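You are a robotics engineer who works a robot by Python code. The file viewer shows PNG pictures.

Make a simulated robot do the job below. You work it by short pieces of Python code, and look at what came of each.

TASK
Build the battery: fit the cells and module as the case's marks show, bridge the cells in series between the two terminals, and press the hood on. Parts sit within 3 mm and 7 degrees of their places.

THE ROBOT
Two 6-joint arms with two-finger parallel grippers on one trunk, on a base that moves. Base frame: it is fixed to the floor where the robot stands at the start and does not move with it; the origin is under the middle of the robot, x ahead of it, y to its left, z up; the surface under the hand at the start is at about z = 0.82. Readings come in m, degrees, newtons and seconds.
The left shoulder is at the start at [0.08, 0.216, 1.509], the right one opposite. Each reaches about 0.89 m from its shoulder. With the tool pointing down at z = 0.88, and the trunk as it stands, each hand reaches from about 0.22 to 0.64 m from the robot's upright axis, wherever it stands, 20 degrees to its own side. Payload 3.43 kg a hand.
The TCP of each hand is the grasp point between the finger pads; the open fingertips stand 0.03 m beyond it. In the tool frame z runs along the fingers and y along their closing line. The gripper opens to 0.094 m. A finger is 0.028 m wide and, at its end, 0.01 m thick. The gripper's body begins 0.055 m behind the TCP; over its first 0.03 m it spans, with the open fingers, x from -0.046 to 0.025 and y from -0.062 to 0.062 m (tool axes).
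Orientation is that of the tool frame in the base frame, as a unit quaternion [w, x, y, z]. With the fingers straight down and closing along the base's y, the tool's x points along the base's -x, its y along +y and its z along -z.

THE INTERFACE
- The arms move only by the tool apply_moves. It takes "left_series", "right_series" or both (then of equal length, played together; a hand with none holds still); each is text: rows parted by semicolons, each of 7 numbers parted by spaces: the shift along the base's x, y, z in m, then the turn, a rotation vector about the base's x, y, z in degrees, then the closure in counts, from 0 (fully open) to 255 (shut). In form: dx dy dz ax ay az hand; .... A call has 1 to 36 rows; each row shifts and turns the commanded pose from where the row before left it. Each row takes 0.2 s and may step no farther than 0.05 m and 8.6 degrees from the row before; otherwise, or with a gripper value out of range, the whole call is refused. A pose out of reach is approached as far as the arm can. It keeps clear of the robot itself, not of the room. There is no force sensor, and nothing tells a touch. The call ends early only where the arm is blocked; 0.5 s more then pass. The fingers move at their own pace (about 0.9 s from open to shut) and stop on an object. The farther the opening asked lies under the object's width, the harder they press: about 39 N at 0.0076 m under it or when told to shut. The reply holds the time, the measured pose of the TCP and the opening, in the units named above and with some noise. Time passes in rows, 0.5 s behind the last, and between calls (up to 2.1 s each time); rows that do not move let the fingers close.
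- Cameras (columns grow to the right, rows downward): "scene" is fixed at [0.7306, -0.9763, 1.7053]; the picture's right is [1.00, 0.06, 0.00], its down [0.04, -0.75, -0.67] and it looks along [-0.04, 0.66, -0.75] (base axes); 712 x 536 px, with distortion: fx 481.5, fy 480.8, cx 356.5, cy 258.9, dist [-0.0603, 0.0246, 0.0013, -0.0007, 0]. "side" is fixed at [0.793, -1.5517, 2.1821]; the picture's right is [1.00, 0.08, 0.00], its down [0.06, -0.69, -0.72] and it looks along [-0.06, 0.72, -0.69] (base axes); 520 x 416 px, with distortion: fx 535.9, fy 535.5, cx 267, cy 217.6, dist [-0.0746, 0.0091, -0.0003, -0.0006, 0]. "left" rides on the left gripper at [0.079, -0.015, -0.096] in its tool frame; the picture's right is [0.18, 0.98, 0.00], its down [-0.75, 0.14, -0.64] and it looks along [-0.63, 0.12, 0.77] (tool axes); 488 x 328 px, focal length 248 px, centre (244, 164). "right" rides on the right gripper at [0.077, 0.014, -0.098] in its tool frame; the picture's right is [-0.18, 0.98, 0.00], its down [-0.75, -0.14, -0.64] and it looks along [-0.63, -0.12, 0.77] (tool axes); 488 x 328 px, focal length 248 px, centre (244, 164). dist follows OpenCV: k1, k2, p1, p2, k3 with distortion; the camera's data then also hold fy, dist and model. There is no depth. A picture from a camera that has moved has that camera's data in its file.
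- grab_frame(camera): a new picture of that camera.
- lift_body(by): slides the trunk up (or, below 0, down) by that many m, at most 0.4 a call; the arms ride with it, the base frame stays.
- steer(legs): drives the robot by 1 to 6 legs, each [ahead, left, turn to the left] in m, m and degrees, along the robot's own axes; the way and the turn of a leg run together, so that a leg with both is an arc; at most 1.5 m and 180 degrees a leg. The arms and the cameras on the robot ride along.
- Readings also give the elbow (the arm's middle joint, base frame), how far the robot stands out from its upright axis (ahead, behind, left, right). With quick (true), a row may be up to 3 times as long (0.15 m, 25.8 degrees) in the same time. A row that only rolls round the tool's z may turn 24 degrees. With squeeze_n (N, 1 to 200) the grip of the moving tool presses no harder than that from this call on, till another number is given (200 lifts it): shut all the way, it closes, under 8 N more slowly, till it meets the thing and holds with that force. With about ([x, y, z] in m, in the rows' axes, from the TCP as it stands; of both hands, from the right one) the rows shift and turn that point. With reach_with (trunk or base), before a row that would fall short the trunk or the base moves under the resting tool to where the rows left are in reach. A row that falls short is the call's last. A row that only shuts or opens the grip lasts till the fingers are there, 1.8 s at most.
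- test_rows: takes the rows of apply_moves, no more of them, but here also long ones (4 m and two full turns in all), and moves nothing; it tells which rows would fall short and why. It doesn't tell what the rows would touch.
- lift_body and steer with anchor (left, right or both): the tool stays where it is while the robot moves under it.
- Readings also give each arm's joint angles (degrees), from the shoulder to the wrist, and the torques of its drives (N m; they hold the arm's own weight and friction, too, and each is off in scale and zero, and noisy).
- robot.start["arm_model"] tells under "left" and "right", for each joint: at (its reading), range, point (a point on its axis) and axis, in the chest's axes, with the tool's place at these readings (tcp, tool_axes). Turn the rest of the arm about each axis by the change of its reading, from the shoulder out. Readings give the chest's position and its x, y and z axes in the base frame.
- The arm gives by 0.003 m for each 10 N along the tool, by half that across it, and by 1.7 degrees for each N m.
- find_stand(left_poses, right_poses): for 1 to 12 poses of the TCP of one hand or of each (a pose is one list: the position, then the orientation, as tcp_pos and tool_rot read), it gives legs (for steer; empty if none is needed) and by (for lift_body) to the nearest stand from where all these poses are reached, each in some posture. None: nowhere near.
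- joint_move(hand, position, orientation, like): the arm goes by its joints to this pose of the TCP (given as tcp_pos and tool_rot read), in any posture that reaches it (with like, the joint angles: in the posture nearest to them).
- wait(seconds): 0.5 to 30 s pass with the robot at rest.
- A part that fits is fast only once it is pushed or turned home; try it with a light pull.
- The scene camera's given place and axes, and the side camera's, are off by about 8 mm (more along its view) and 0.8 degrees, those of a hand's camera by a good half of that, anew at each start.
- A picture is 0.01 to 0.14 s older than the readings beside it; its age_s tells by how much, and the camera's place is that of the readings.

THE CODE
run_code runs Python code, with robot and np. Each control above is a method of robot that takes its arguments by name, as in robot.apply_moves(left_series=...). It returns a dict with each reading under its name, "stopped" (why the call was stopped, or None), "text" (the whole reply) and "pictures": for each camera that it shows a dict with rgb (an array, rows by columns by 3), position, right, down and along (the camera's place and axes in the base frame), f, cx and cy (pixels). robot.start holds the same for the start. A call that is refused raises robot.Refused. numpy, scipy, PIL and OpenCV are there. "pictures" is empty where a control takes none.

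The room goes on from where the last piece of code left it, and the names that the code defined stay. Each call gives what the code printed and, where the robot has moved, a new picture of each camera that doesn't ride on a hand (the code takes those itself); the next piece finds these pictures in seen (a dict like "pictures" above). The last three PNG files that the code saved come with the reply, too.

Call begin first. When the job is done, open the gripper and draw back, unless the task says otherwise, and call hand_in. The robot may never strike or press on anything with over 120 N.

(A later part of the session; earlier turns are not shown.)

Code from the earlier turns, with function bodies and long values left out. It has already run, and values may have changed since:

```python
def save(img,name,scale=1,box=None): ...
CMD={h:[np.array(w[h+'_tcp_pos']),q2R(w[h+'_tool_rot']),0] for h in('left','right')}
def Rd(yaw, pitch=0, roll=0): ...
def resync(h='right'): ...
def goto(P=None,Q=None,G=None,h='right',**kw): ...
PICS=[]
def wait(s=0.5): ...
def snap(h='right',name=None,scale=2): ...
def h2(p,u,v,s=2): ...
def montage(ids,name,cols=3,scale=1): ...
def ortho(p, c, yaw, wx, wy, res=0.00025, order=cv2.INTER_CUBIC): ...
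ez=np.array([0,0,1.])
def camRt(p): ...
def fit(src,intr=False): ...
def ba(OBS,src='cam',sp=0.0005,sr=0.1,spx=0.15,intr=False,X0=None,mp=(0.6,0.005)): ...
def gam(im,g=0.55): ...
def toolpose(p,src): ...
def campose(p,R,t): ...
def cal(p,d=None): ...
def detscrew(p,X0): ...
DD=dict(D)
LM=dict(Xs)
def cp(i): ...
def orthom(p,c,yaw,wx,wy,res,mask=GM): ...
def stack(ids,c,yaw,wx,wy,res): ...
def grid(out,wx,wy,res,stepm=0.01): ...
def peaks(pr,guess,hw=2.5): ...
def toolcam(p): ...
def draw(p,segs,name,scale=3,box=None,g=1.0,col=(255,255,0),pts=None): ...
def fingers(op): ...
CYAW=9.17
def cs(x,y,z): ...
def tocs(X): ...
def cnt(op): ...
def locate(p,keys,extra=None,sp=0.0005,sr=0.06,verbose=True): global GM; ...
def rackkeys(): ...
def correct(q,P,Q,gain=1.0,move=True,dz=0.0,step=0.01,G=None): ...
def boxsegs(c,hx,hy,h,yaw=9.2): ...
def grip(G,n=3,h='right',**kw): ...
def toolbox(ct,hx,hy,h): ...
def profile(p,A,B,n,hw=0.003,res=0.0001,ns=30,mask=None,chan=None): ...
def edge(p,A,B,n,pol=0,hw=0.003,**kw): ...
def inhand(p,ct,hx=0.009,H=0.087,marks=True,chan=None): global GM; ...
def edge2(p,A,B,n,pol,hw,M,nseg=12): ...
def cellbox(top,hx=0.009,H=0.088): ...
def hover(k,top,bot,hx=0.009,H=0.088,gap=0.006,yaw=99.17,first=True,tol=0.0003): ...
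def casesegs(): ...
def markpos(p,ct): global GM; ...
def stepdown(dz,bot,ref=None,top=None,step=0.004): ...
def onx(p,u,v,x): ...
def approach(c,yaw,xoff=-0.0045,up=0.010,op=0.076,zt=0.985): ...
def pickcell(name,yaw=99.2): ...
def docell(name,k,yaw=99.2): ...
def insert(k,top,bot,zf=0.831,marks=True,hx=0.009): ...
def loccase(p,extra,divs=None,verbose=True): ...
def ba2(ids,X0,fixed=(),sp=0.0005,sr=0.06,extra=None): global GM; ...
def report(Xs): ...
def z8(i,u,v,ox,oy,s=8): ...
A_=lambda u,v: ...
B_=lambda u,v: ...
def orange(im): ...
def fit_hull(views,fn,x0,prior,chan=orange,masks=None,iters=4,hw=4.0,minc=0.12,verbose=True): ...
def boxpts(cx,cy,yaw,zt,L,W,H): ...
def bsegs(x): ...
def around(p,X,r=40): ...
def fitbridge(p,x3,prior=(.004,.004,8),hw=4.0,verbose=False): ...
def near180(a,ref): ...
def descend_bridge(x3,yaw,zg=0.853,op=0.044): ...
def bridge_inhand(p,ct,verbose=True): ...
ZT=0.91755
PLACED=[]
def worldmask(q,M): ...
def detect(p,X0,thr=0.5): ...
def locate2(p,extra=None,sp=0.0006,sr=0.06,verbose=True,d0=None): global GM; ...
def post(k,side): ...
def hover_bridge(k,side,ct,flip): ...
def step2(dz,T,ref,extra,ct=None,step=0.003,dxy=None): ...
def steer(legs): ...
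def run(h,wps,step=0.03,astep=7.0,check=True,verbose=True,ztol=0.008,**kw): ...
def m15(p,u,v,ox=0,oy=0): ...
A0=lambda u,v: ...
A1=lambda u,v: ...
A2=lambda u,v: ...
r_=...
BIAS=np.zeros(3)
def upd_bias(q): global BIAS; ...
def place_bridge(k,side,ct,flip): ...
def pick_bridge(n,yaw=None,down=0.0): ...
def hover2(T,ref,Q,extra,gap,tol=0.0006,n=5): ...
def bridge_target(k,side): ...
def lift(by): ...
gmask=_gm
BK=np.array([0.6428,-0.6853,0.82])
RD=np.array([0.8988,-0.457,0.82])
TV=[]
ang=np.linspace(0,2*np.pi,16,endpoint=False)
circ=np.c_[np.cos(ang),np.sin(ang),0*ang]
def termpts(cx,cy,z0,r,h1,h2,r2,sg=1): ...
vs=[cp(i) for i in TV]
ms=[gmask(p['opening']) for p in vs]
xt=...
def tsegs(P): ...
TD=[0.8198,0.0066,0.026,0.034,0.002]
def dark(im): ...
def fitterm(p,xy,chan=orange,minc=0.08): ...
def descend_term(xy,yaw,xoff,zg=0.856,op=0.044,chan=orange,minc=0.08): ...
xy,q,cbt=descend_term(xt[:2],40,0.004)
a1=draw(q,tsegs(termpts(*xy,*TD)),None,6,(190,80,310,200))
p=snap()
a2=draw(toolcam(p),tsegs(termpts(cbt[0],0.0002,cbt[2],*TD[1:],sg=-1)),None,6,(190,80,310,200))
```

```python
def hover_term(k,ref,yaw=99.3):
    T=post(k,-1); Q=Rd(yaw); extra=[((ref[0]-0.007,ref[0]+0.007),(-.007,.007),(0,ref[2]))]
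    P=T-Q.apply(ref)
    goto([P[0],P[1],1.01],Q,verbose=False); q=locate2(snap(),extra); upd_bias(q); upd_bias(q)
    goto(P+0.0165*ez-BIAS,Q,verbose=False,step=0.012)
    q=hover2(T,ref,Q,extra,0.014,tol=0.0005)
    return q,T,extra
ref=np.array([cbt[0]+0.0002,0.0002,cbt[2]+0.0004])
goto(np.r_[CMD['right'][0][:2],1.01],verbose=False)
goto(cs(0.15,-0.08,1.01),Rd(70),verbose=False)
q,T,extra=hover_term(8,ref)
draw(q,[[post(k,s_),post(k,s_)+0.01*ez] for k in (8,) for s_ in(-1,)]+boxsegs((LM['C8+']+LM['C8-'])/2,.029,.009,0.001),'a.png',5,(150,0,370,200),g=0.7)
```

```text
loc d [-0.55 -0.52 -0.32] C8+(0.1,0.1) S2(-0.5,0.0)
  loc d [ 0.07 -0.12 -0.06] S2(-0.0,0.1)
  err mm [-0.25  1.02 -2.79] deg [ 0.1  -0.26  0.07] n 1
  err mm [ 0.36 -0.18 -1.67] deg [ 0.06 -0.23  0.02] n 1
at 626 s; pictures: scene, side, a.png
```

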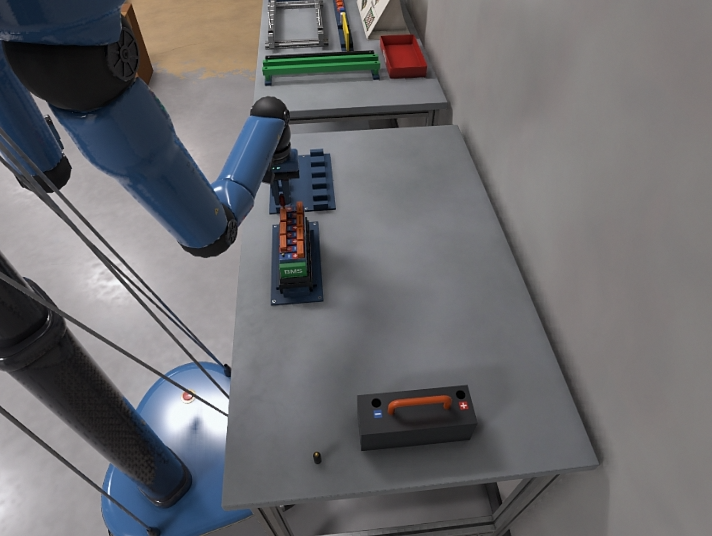

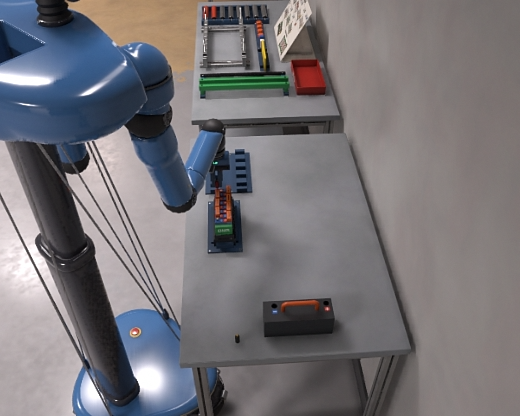

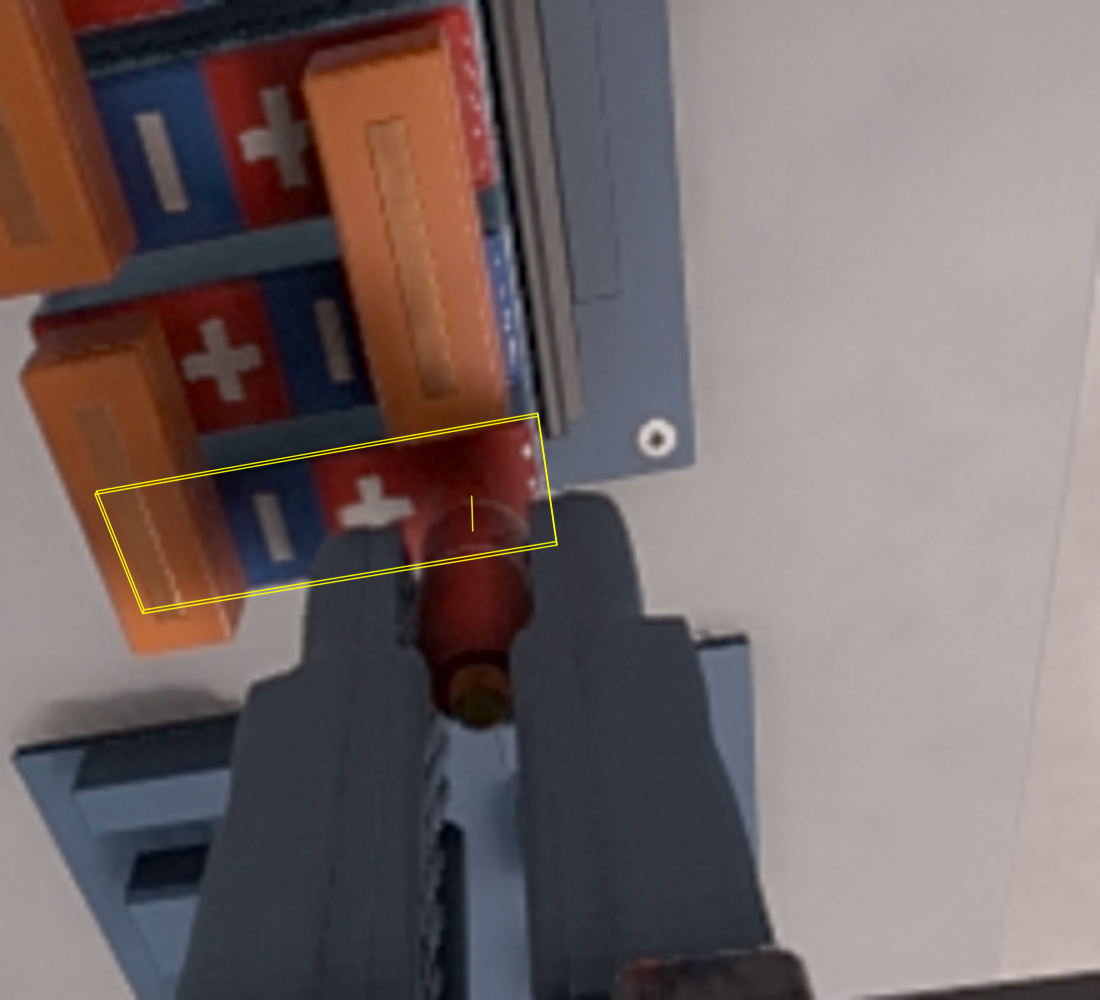

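```python
PL_FULL=list(PLACED)
PLACED[:]=[(c,0.0045,0.018,h) for c,_,_,h in PL_FULL]
q=hover2(T,ref,Rd(99.3),extra,0.014,tol=0.0005)
for dz in(0.004,0.003,0.003,0.003,0.003,0.003):
    q,b,lag=step2(dz,T,ref,extra)
    if lag[2]-BIAS[2]>0.004: break
save(gam(q['rgb'],0.7),'a.png',5,(150,0,370,200))
```

```text
loc d [-0.53  0.26 -0.46] C6-(-0.2,-0.2) C7+(0.4,0.2) S2(-0.2,0.3)
  err mm [ 0.69 -0.61 -1.23] deg [ 0.07 -0.23  0.02] n 3
  err mm [-0.37 -0.67  0.57] deg [ 0.12 -0.24  0.05] n 3
  err mm [-0.42 -0.04  0.17] deg [ 0.1  -0.24  0.05] n 3
  off [ 0.4 -0.2  9.9] lagz -2.2 rot [-0.14  0.24 -0.03] tq [12.46, 6.92, 0.14] n 3 
  off [0.5 0.  7.5] lagz -1.6 rot [-0.07  0.27 -0.01] tq [12.74, 6.64, 0.2] n 3 
  off [ 0.5 -0.7  4.4] lagz -1.7 rot [-0.07  0.25 -0.02] tq [12.61, 6.35, 0.08] n 3 
  off [ 0.7 -0.3  1. ] lagz -2.1 rot [-0.09  0.22 -0.06] tq [12.51, 6.29, 0.11] n 3 
  off [ 0.5 -0.2  0.8] lagz 0.7 rot [-0.08  0.24 -0.04] tq [11.52, 5.37, 0.37] n 3 
  off [0.6 0.1 0.3] lagz 3.2 rot [-0.03  0.18 -0.1 ] tq [9.28, 3.07, 0.57] n 3
at 630 s; pictures: scene, side, a.png
```

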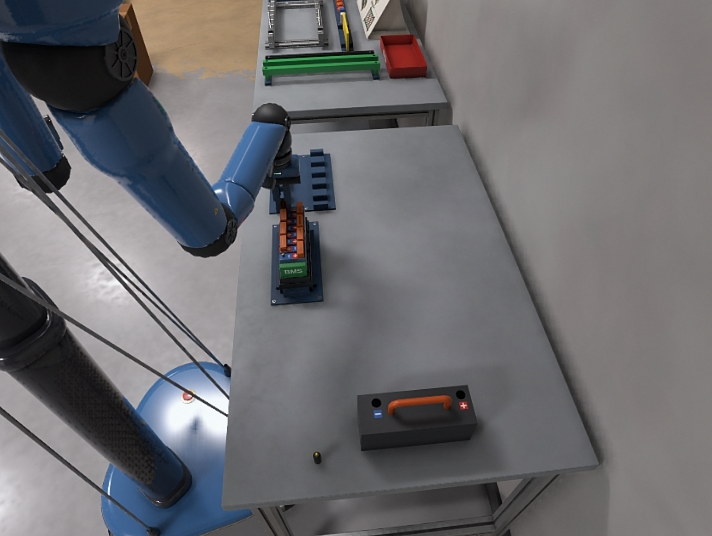

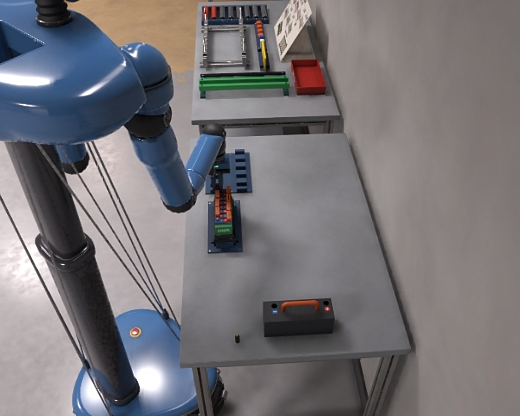

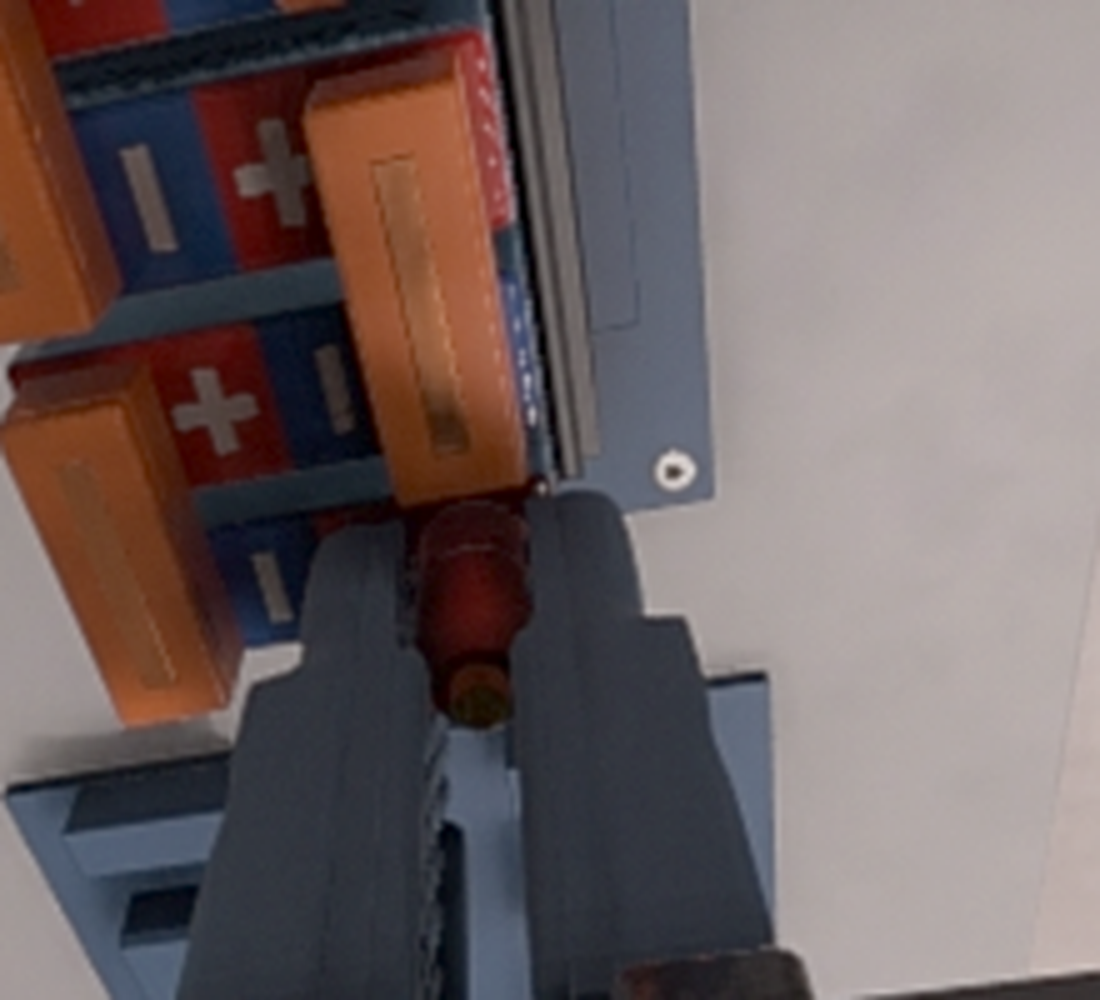

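```python
goto(CMD['right'][0]+0.0035*ez,verbose=False)
grip(cnt(0.021),3); goto(CMD['right'][0]+0.05*ez,step=0.012,verbose=False)
grip(cnt(0.06),2)
q=locate2(snap())
draw(q,tsegs(termpts(T[0],T[1],ZT,*TD[1:])),'a.png',4,(150,0,370,200),g=0.7)
PLACED.append((T+0.034*ez,0.005,0.005,0.034))
goto(cs(0.18,-0.15,1.01),Rd(40),verbose=False); goto(cs(0.16,-0.42,1.01),Rd(-30),verbose=False); goto(np.r_[BK[:2],1.0],Rd(-70),verbose=False)
goto(np.r_[BK[:2],0.91],Rd(-80)); p=snap()
xy,q,r_=fitterm(p,BK[:2],dark,0.15); print(xy,r_)
draw(q,tsegs(termpts(*xy,*TD)),'b.png',6,around(q,BK+0.015*ez,50),g=0.7)
```

```text
grip 198 open 0.0206 None
  grip 92 open 0.0608 None
  loc d [-1.19 -0.45  0.11] C6-(-0.3,0.1) C7+(0.1,-0.1) C8+(0.5,0.3) C8-(0.1,-0.2) S2(-0.4,-0.1) S5(-0.7,-0.2) S6(-0.4,-0.6)
Traceback (most recent call last):
  File "code70", line 8, in <module>
    goto(cs(0.18,-0.15,1.01),Rd(40),verbose=False); goto(cs(0.16,-0.42,1.01),Rd(-30),verbose=False); goto(np.r_[BK[:2],1.0],Rd(-70),verbose=False)
                                                                                                     ~~~~^^^^^^^^^^^^^^^^^^^^^^^^^^^^^^^^^^^^^^^^^
  File "code4", line 45, in goto
    def goto(P=None,Q=None,G=None,h='right',**kw): return run(h,[(P,Q,G)],**kw)
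                                                          ~~~^^^^^^^^^^^^^^^^^^
  File "code54", line 9, in run
    if t['text'].strip()!='every row is in reach': raise RuntimeError('TEST '+t['text'])
                                                   ^^^^^^^^^^^^^^^^^^^^^^^^^^^^^^^^^^^^^
RuntimeError: TEST right hand would fall short: row 6, 7 (row 6: the arm would meet the robot's body; short by 0.015 m and 4.0 degrees; the last pose is in reach with the trunk moved by -0.05 m; with reach_with the robot looks for a place from which the rows are in reach)
at 640 s; pictures: scene, side, a.png
```

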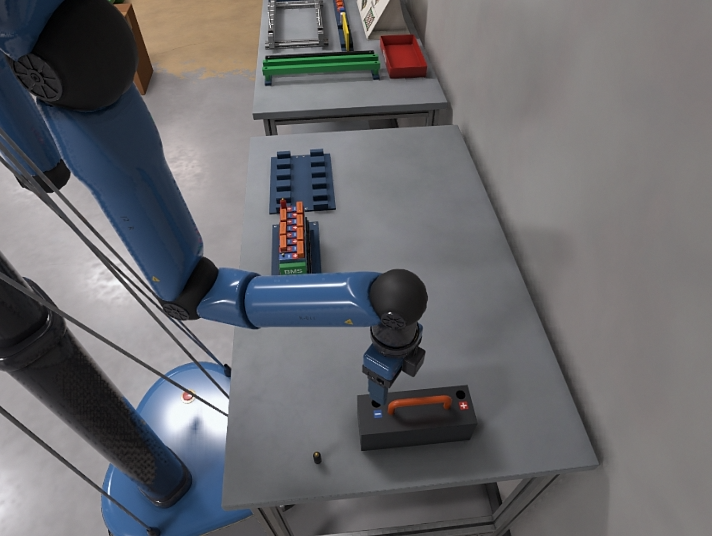

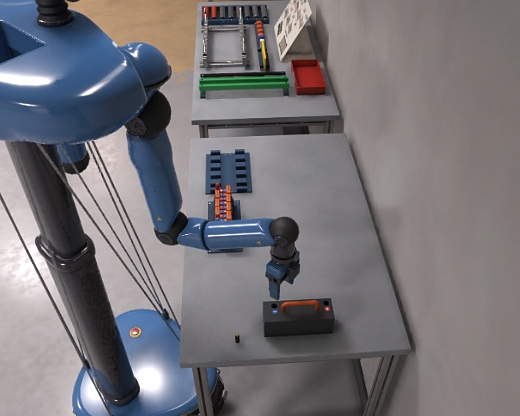

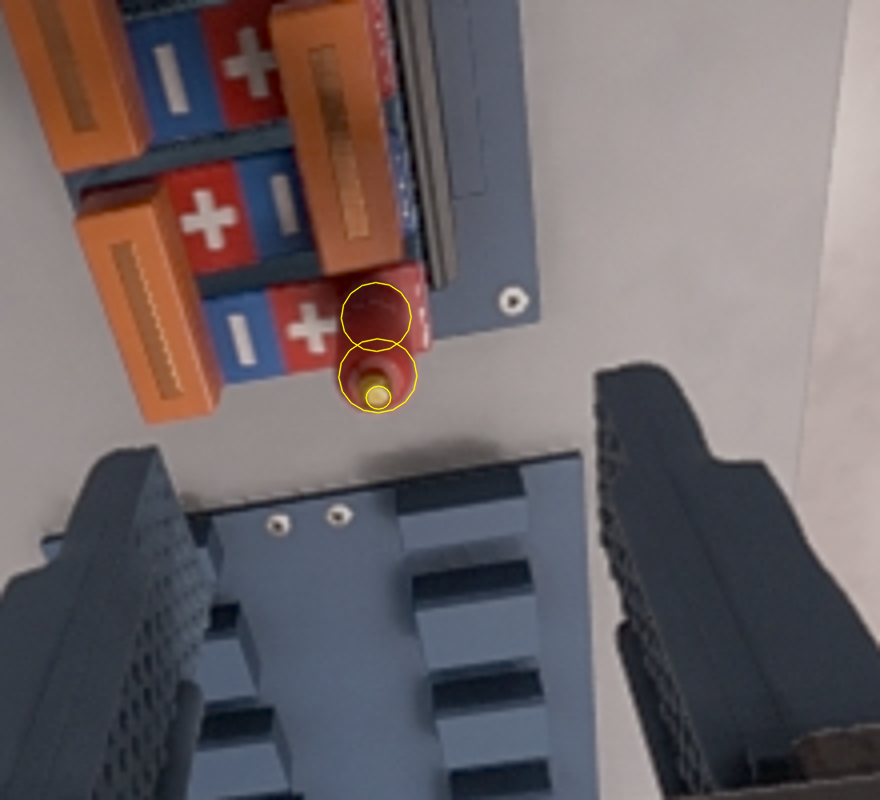

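```python
steer([[-0.171,0.081,0]])
q=cal(snap()); upd_bias(q); upd_bias(q)
goto(np.r_[BK[:2],1.0],Rd(-30),cnt(0.06),verbose=False)
TV=[]
for yw in(-30,-90):
    goto(np.r_[BK[:2],0.91],Rd(yw),verbose=False); p=snap(); TV.append(p['id'])
    xy,q,r_=fitterm(p,BK[:2],dark,0.15); print(xy,r_)
montage([draw(cp(i),tsegs(termpts(*xy,*TD)),None,6,around(cp(i),BK+0.015*ez,50),g=0.7) for i in TV],'b.png',2)
```

```text
base [0.0488, -0.5763, 53.8] table [-0.548 -0.287  1.507] out [0.304, 0.363, 0.582, 0.561]
t 641.8 p [ 0.5945 -0.6976  1.0104] err mm [ 7.7 -3.3  1.7] rerr [ 0.38 -0.34 -0.27] open 0.0608 q [63.4, -2.7, 0.0, 111.8, 0.2, -109.0, 20.6] chest 1.5074
OFF None [ 0.0121  0.0003 -0.0018] 0.3140281525493689 []
clock: 642.8
left_tcp_pos: [-0.2886, -0.1403, 1.0312]
left_tool_rot: [0.0, 0.9, -0.435, -0.002]
left_opening: 0.094
left_joint angles: [77.6, -3.3, 0.0, 116.7, 0.1, -113.3, -2.8]
left_joint torques: [1.2, 7.03, 0.34, 7.08, -0.02, 0.04, 0.07]
left_elbow: [-0.087, -0.3725, 1.1444]
right_tcp_pos: [0.6549, -0.685, 0.9982]
right_tool_rot: [-0.001, 0.261, 0.965, 0.001]
right_opening: 0.0608
right_joint angles: [60.7, 5.3, 0.0, 100.9, 0.2, -106.3, 23.3]
right_joint torques: [0.08, 9.78, 0.54, 6.3, -0.01, 0.18, 0.02]
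right_elbow: [0.3406, -0.6489, 1.1522]
right joints allow a turn about the tool's z of: [140.0, -190.0]
trunk travel left (down, up): [-0.84, 0.0]
robot x, y, heading: [0.0489, -0.5762, 53.8]
stands out: [0.322, 0.363, 0.579, 0.604]
chest position: [0.0507, -0.575, 1.5081]
chest axes: [[0.5924, 0.8057, -0.0012], [-0.8057, 0.5924, 0.0003], [0.0009, 0.0008, 1.0]]
Traceback (most recent call last):
  File "code71", line 4, in <module>
    goto(np.r_[BK[:2],1.0],Rd(-30),cnt(0.06),verbose=False)
    ~~~~^^^^^^^^^^^^^^^^^^^^^^^^^^^^^^^^^^^^^^^^^^^^^^^^^^^
  File "code4", line 45, in goto
    def goto(P=None,Q=None,G=None,h='right',**kw): return run(h,[(P,Q,G)],**kw)
                                                          ~~~^^^^^^^^^^^^^^^^^^
  File "code54", line 16, in run
    print('OFF',w['stopped'],e,er,extra_keys); print(w['text']); resync(h); raise SystemError('did not arrive')
                                                                            ^^^^^^^^^^^^^^^^^^^^^^^^^^^^^^^^^^^
SystemError: did not arrive
at 643 s; pictures: scene, side
```

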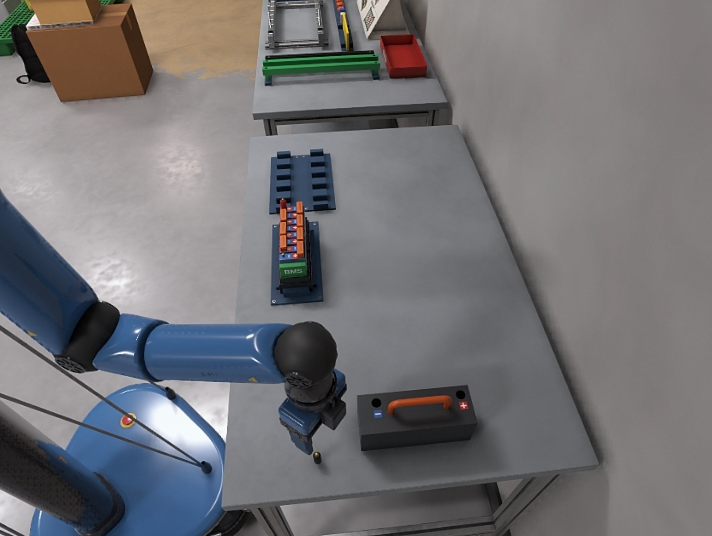

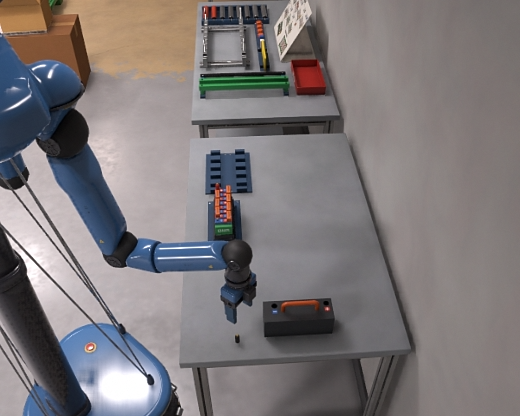

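```python
wait(1.0); resync('right'); resync('left'); BIAS=np.zeros(3)
goto(np.r_[BK[:2],0.97],Rd(-30),cnt(0.06))
TV=[]
for yw in(-30,-90):
    goto(np.r_[BK[:2],0.91],Rd(yw)); p=snap(); TV.append(p['id'])
    xy,q,r_=fitterm(p,BK[:2],dark,0.15); print(xy,r_); upd_bias(q)
montage([draw(cp(i),tsegs(termpts(*xy,*TD)),None,6,around(cp(i),BK+0.015*ez,50),g=0.7) for i in TV],'b.png',2)
```

```text
t 645.4 p [ 0.6416 -0.6848  0.9676] err mm [-1.2  0.5 -2.4] rerr [ 0.22 -0.06 -0.27] open 0.0608 q [60.8, 2.9, 0.0, 98.5, 0.2, -101.4, 23.2] chest 1.5077
t 646.3 p [ 0.64   -0.6844  0.9089] err mm [-2.8  0.9 -1.1] rerr [ 0.22 -0.06 -0.27] open 0.0608 q [60.8, 2.9, 0.0, 87.7, 0.2, -90.6, 23.2] chest 1.5075
[ 0.6429 -0.6831] 0.18275057675949452
t 648.5 p [ 0.6429 -0.6839  0.9097] err mm [ 0.1  1.4 -0.3] rerr [ 0.08 -0.08  0.08] open 0.0608 q [60.5, 3.1, 0.0, 87.5, 0.1, -90.6, 83.2] chest 1.5074
[ 0.6445 -0.6842] 0.22793394136590664
at 649 s; pictures: scene, side, b.png
```

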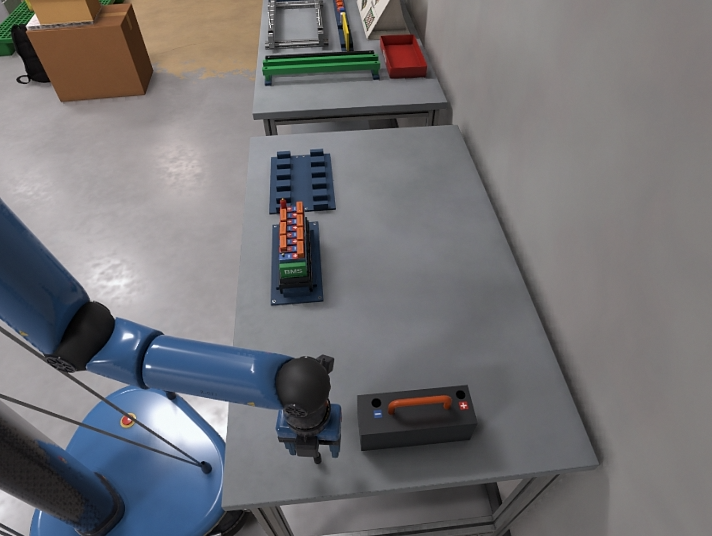

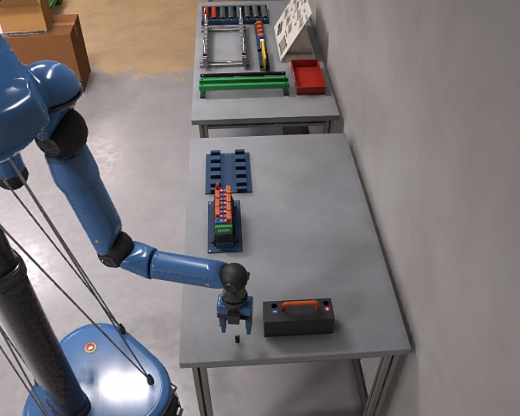

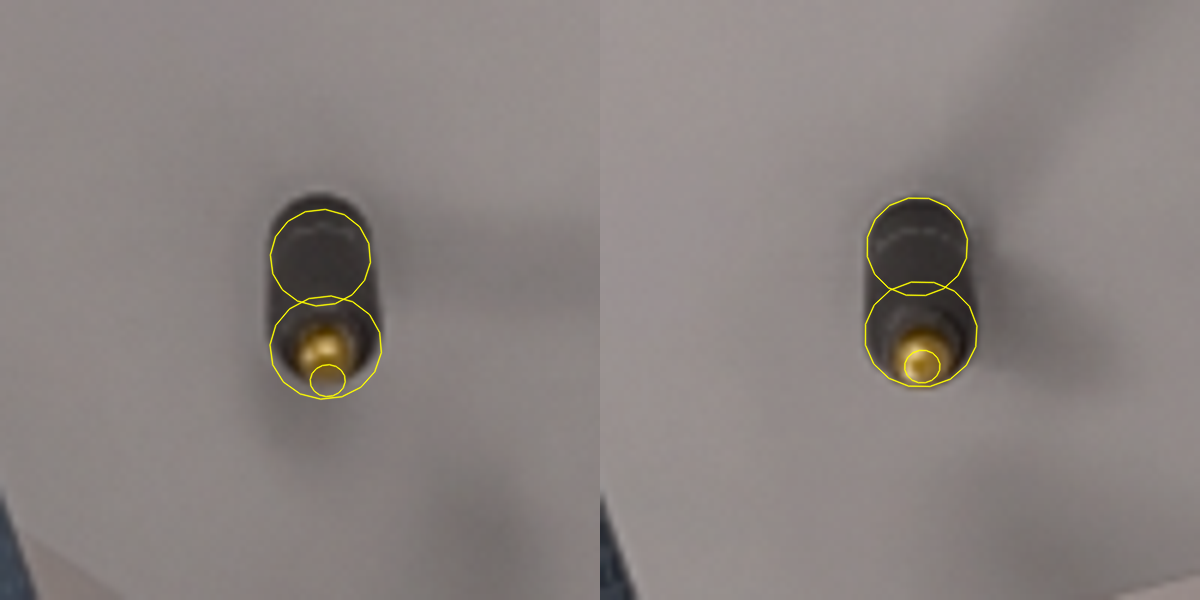

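```python
goto(np.r_[xy,0.91],Rd(-10),verbose=False)
xy,q,cbt=descend_term(xy,-10,-0.004,chan=dark,minc=0.15)
a1=draw(q,tsegs(termpts(*xy,*TD)),None,6,(190,80,310,200),g=0.7)
assert abs(cbt[1])<0.0015
grip(cnt(0.018),2); grip(255,3)
goto(CMD['right'][0]+0.04*ez,step=0.012)
p=snap()
a2=draw(toolcam(p),tsegs(termpts(cbt[0],0.0002,cbt[2],*TD[1:],sg=-1)),None,6,(190,80,310,200),g=0.7)
montage([a1,a2],'a.png',2)
ref=np.array([cbt[0]+0.0002,0.0002,cbt[2]+0.0004])
goto(np.r_[CMD['right'][0][:2],1.01],verbose=False)
goto(cs(0.03,-0.25,1.01),Rd(50),verbose=False)
q,T,extra=hover_term(1,ref)
draw(q,[[post(k,s_),post(k,s_)+0.01*ez] for k in (1,) for s_ in(-1,)]+boxsegs((LM['C1+']+LM['C1-'])/2,.029,.009,0.001),'b.png',5,(150,0,370,200),g=0.7)
```

```text
err [  0.43  -0.54 -43.88] rms 0.22
  err [-1.9   0.37  0.52] rms 0.46
  err [-0.26  0.35 -0.24] rms 0.44
  grip 179 open 0.0277 None
  terminal [ 0.6436 -0.6833] bottom in tool [-3.59  0.16 36.25] 0.4560928722855832
  grip 206 open 0.0176 None
  grip 255 open 0.0126 None
t 658.6 p [ 0.6401 -0.6836  0.8973] err mm [0.1 1.2 0.4] rerr [ 0.11 -0.01  0.02] open 0.0126 q [60.6, 2.9, 0.0, 85.5, 0.1, -88.4, 2.9] chest 1.5074
  loc d [-0.61 -0.25 -0.24] C1+(-0.1,-0.0) C1-(0.0,-0.0) C6+(0.8,0.1)
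  loc d [0.32 0.45 0.17] S4(-0.3,-0.2)
  err mm [-0.97 -1.29 -3.92] deg [-0.09  0.13  0.17] n 1
  err mm [-0.05 -0.32 -1.42] deg [-0.12  0.16  0.12] n 1
at 667 s; pictures: scene, side, a.png, b.png
```

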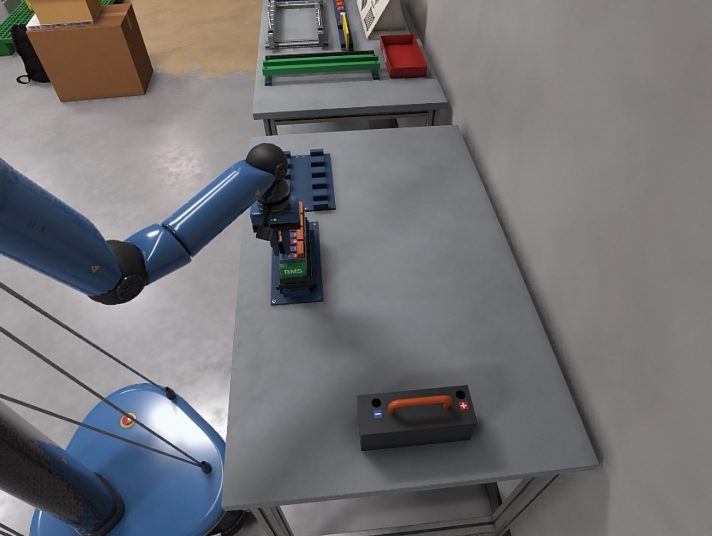

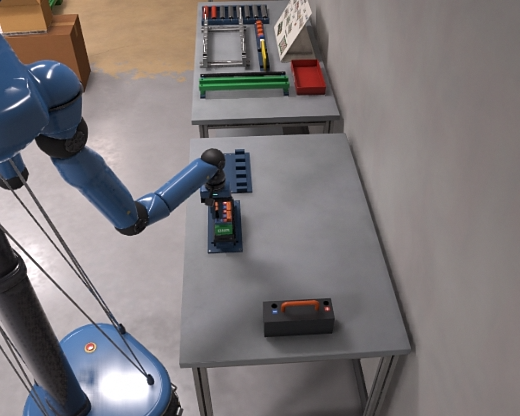

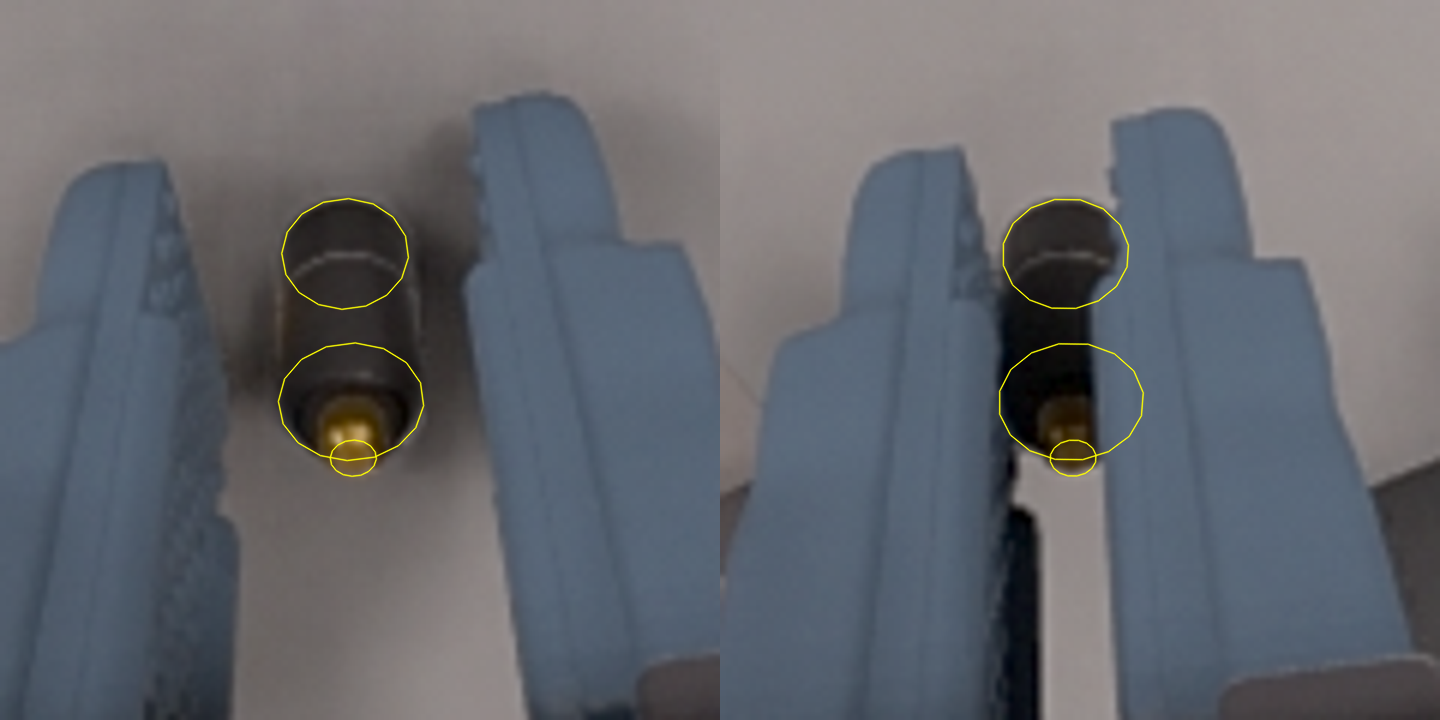

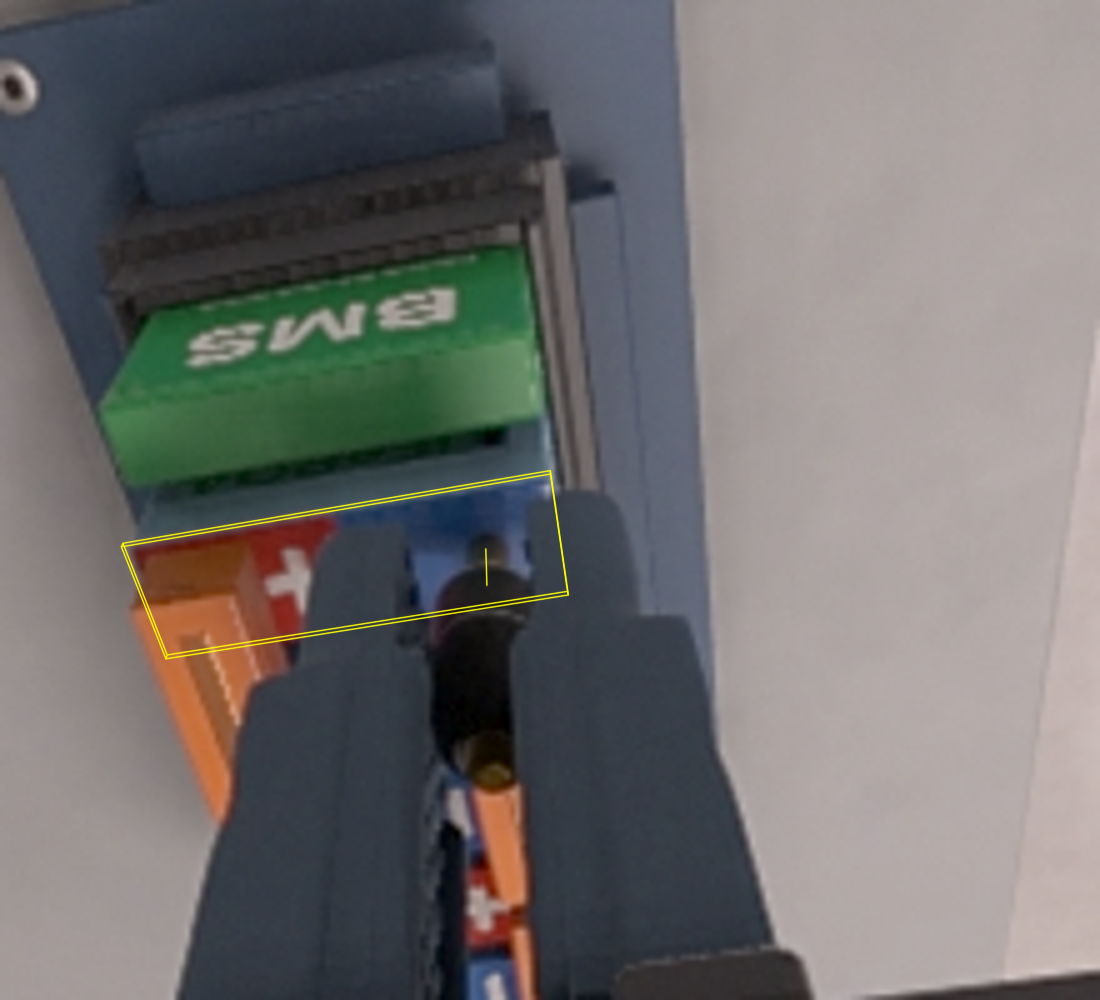

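```python
for dz in(0.005,0.003,0.003,0.003,0.003,0.003):
    q,b,lag=step2(dz,T,ref,extra)
    if lag[2]-BIAS[2]>0.004: break
assert b[2]<0.0018
goto(CMD['right'][0]+0.0035*ez,verbose=False)
grip(cnt(0.021),3); goto(CMD['right'][0]+0.052*ez,step=0.012,verbose=False)
grip(0,3)
q=locate2(snap())
draw(q,tsegs(termpts(T[0],T[1],ZT,*TD[1:])),'a.png',4,(150,0,370,200),g=0.7)
PLACED.append((T+0.034*ez,0.005,0.005,0.034))
SV2=[]
views=[(cs(0,-0.06,1.03),Rd(99,12)),(cs(0,0.04,1.03),Rd(99,15)),(cs(-0.03,0,1.02),Rd(9,10)),(cs(0.0,0.05,1.02),Rd(-81,10)),(cs(0,-0.03,1.02),Rd(-81,15)),(cs(-0.06,0,1.02),Rd(9)),(cs(-0.10,0.0,0.94),Rd(9,-25))]
for P,Q in views:
    try:
        goto(P,Q,0,verbose=False); wait(); p=snap(); SV2.append(p['id'])
    except RuntimeError as e: print('skip',P,str(e)[:200])
montage([gam(PICS[i]['rgb'][:220],0.7) for i in SV2],'b.png',2,1.7)
```

```text
off [1.3 0.8 9. ] lagz -0.0 rot [ 0.07 -0.11 -0.13] tq [13.49, 6.0, 0.19] n 1 
  off [1.3 1.1 8.1] lagz 2.1 rot [ 0.11 -0.21 -0.16] tq [12.31, 5.88, 0.32] n 1 
  off [1.4 1.  3.1] lagz 0.0 rot [ 0.03 -0.08 -0.13] tq [13.06, 7.21, 0.21] n 1 
  off [0.5 0.9 1.7] lagz 1.7 rot [ 0.06 -0.22 -0.14] tq [13.23, 6.57, 0.21] n 1 
  off [0.6 0.9 1.4] lagz 4.3 rot [ 0.09 -0.25 -0.15] tq [11.59, 5.2, 0.31] n 1 
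  grip 198 open 0.0205 None
  grip 0 open 0.0941 None
  loc d [-0.21  0.12  0.52] C1+(-0.0,-0.1) C1-(0.1,0.4) C2-(-0.2,0.3) C3+(-0.2,-0.2) C4+(0.4,-0.2) C4-(-0.2,-0.3) C5+(0.0,-0.3) C5-(-0.0,0.3) C6-(-0.1,0.1) C7+(0.3,-0.2) C7-(0.4,0.1) S2(-0.4,0.2) S4(-0.7,-0.8)
at 692 s; pictures: scene, side, a.png, b.png
```

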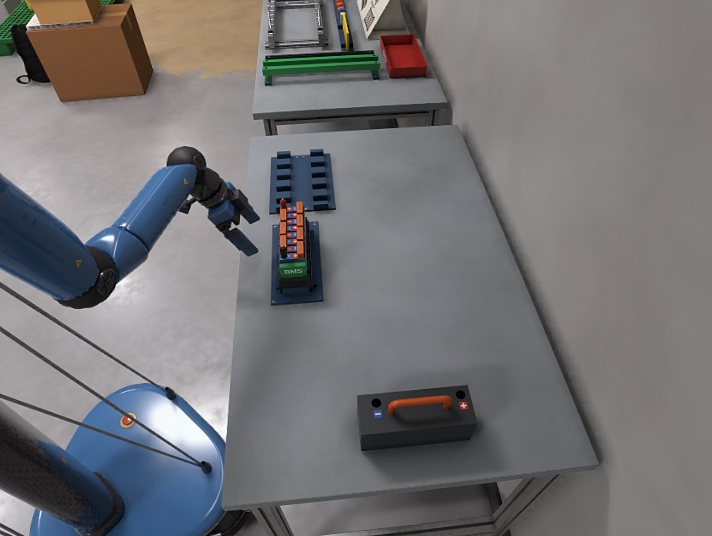

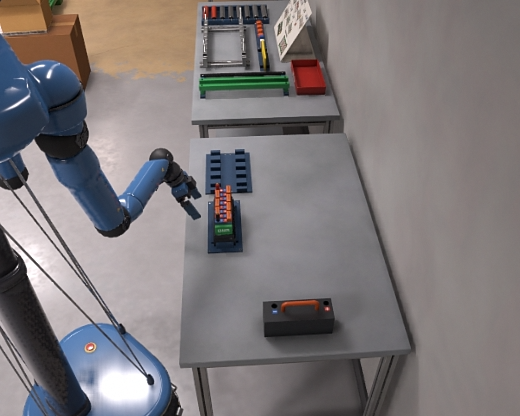

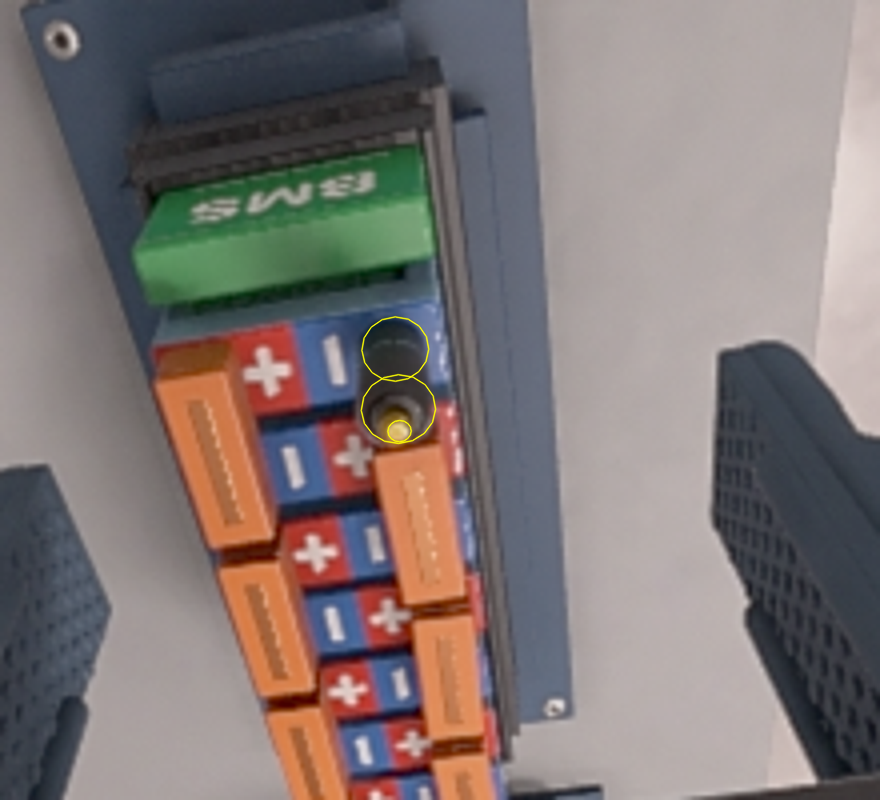

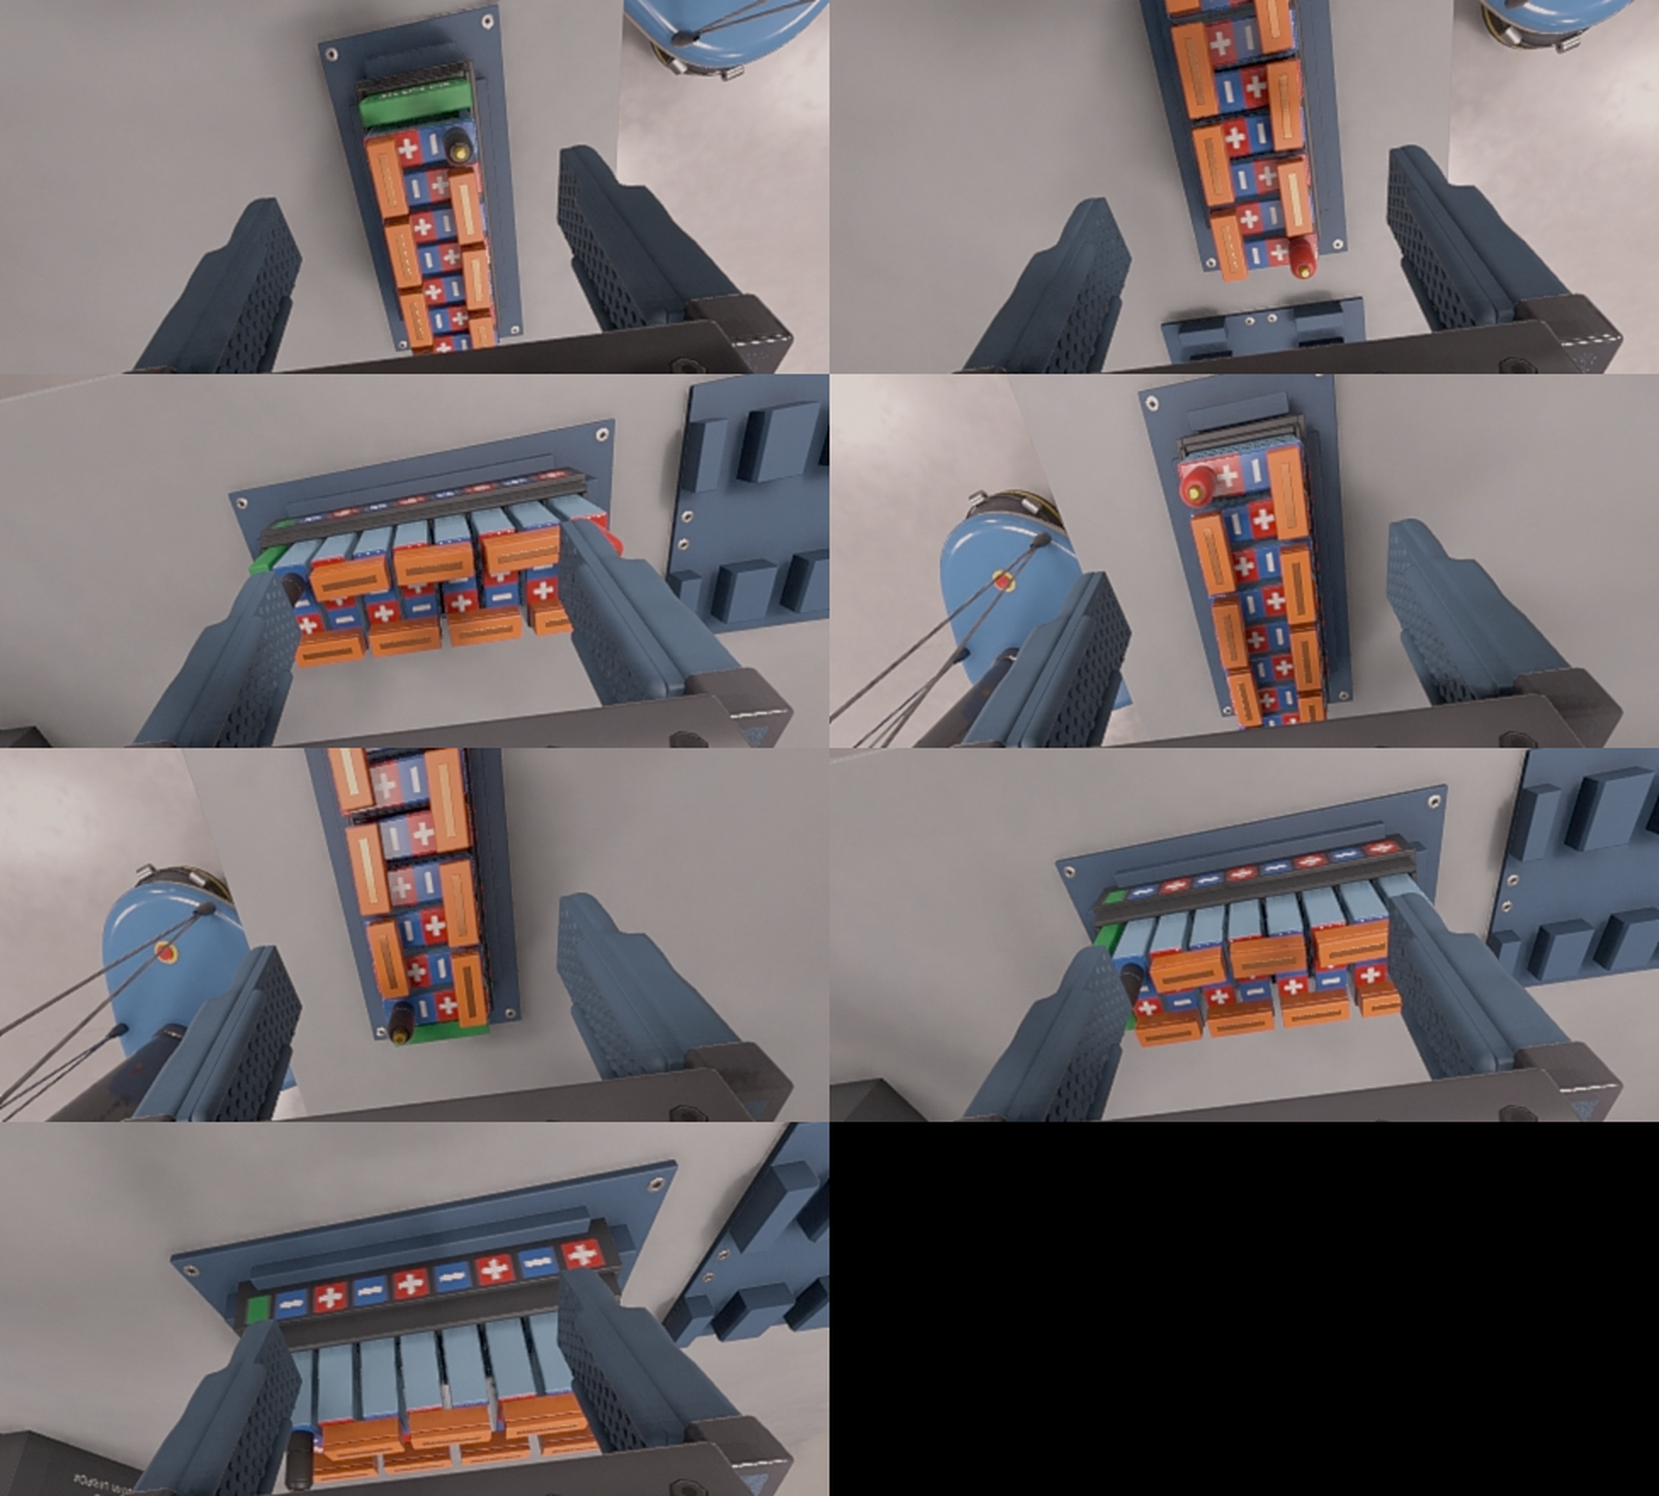

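```python
for i in SV2: q=locate2(PICS[i],verbose=False); print(i,len(q['obs']),(DD.get(i,np.zeros(6))[:3]*1000).round(2))
m2,_,_=stack(SV2[:6],cs(0,0,ZT+0.0132),CYAW,0.08,0.22,0.00016); a1=grid(m2.astype(np.uint8),0.08,0.22,0.00016)
save(a1,'a.png')
outs=[]
for k in(1,8):
    for z in(0.948,0.950,0.952,0.954):
        c=post(k,-1); m2,_,_=stack([SV2[j] for j in((0,4,5) if k==1 else (1,3))],[c[0],c[1],z],CYAW,0.02,0.02,0.00007); outs.append(grid(m2.astype(np.uint8),0.02,0.02,0.00007,0.005))
montage(outs,'b.png',4)
segs=sum([boxsegs(c,.007,.019,.013,9.3) for c,_,_,_ in PL_FULL if tocs(c)[0]<0],[])+tsegs(termpts(*post(1,-1),*TD[1:]))
draw(cp(SV2[6]),segs,'c.png',6,(150,100,380,220),g=0.7)
```

```text
324 13 [ 0.53 -1.02 -0.18]
325 13 [ 0.07 -0.73  0.51]
326 9 [-0.52 -0.82 -0.05]
327 14 [ 0.3  -0.9   0.45]
328 10 [-0.08 -0.54  0.99]
329 9 [-0.95  0.3  -0.29]
330 4 [-0.68  0.8  -0.91]
at 692 s; pictures: a.png, b.png, c.png
```

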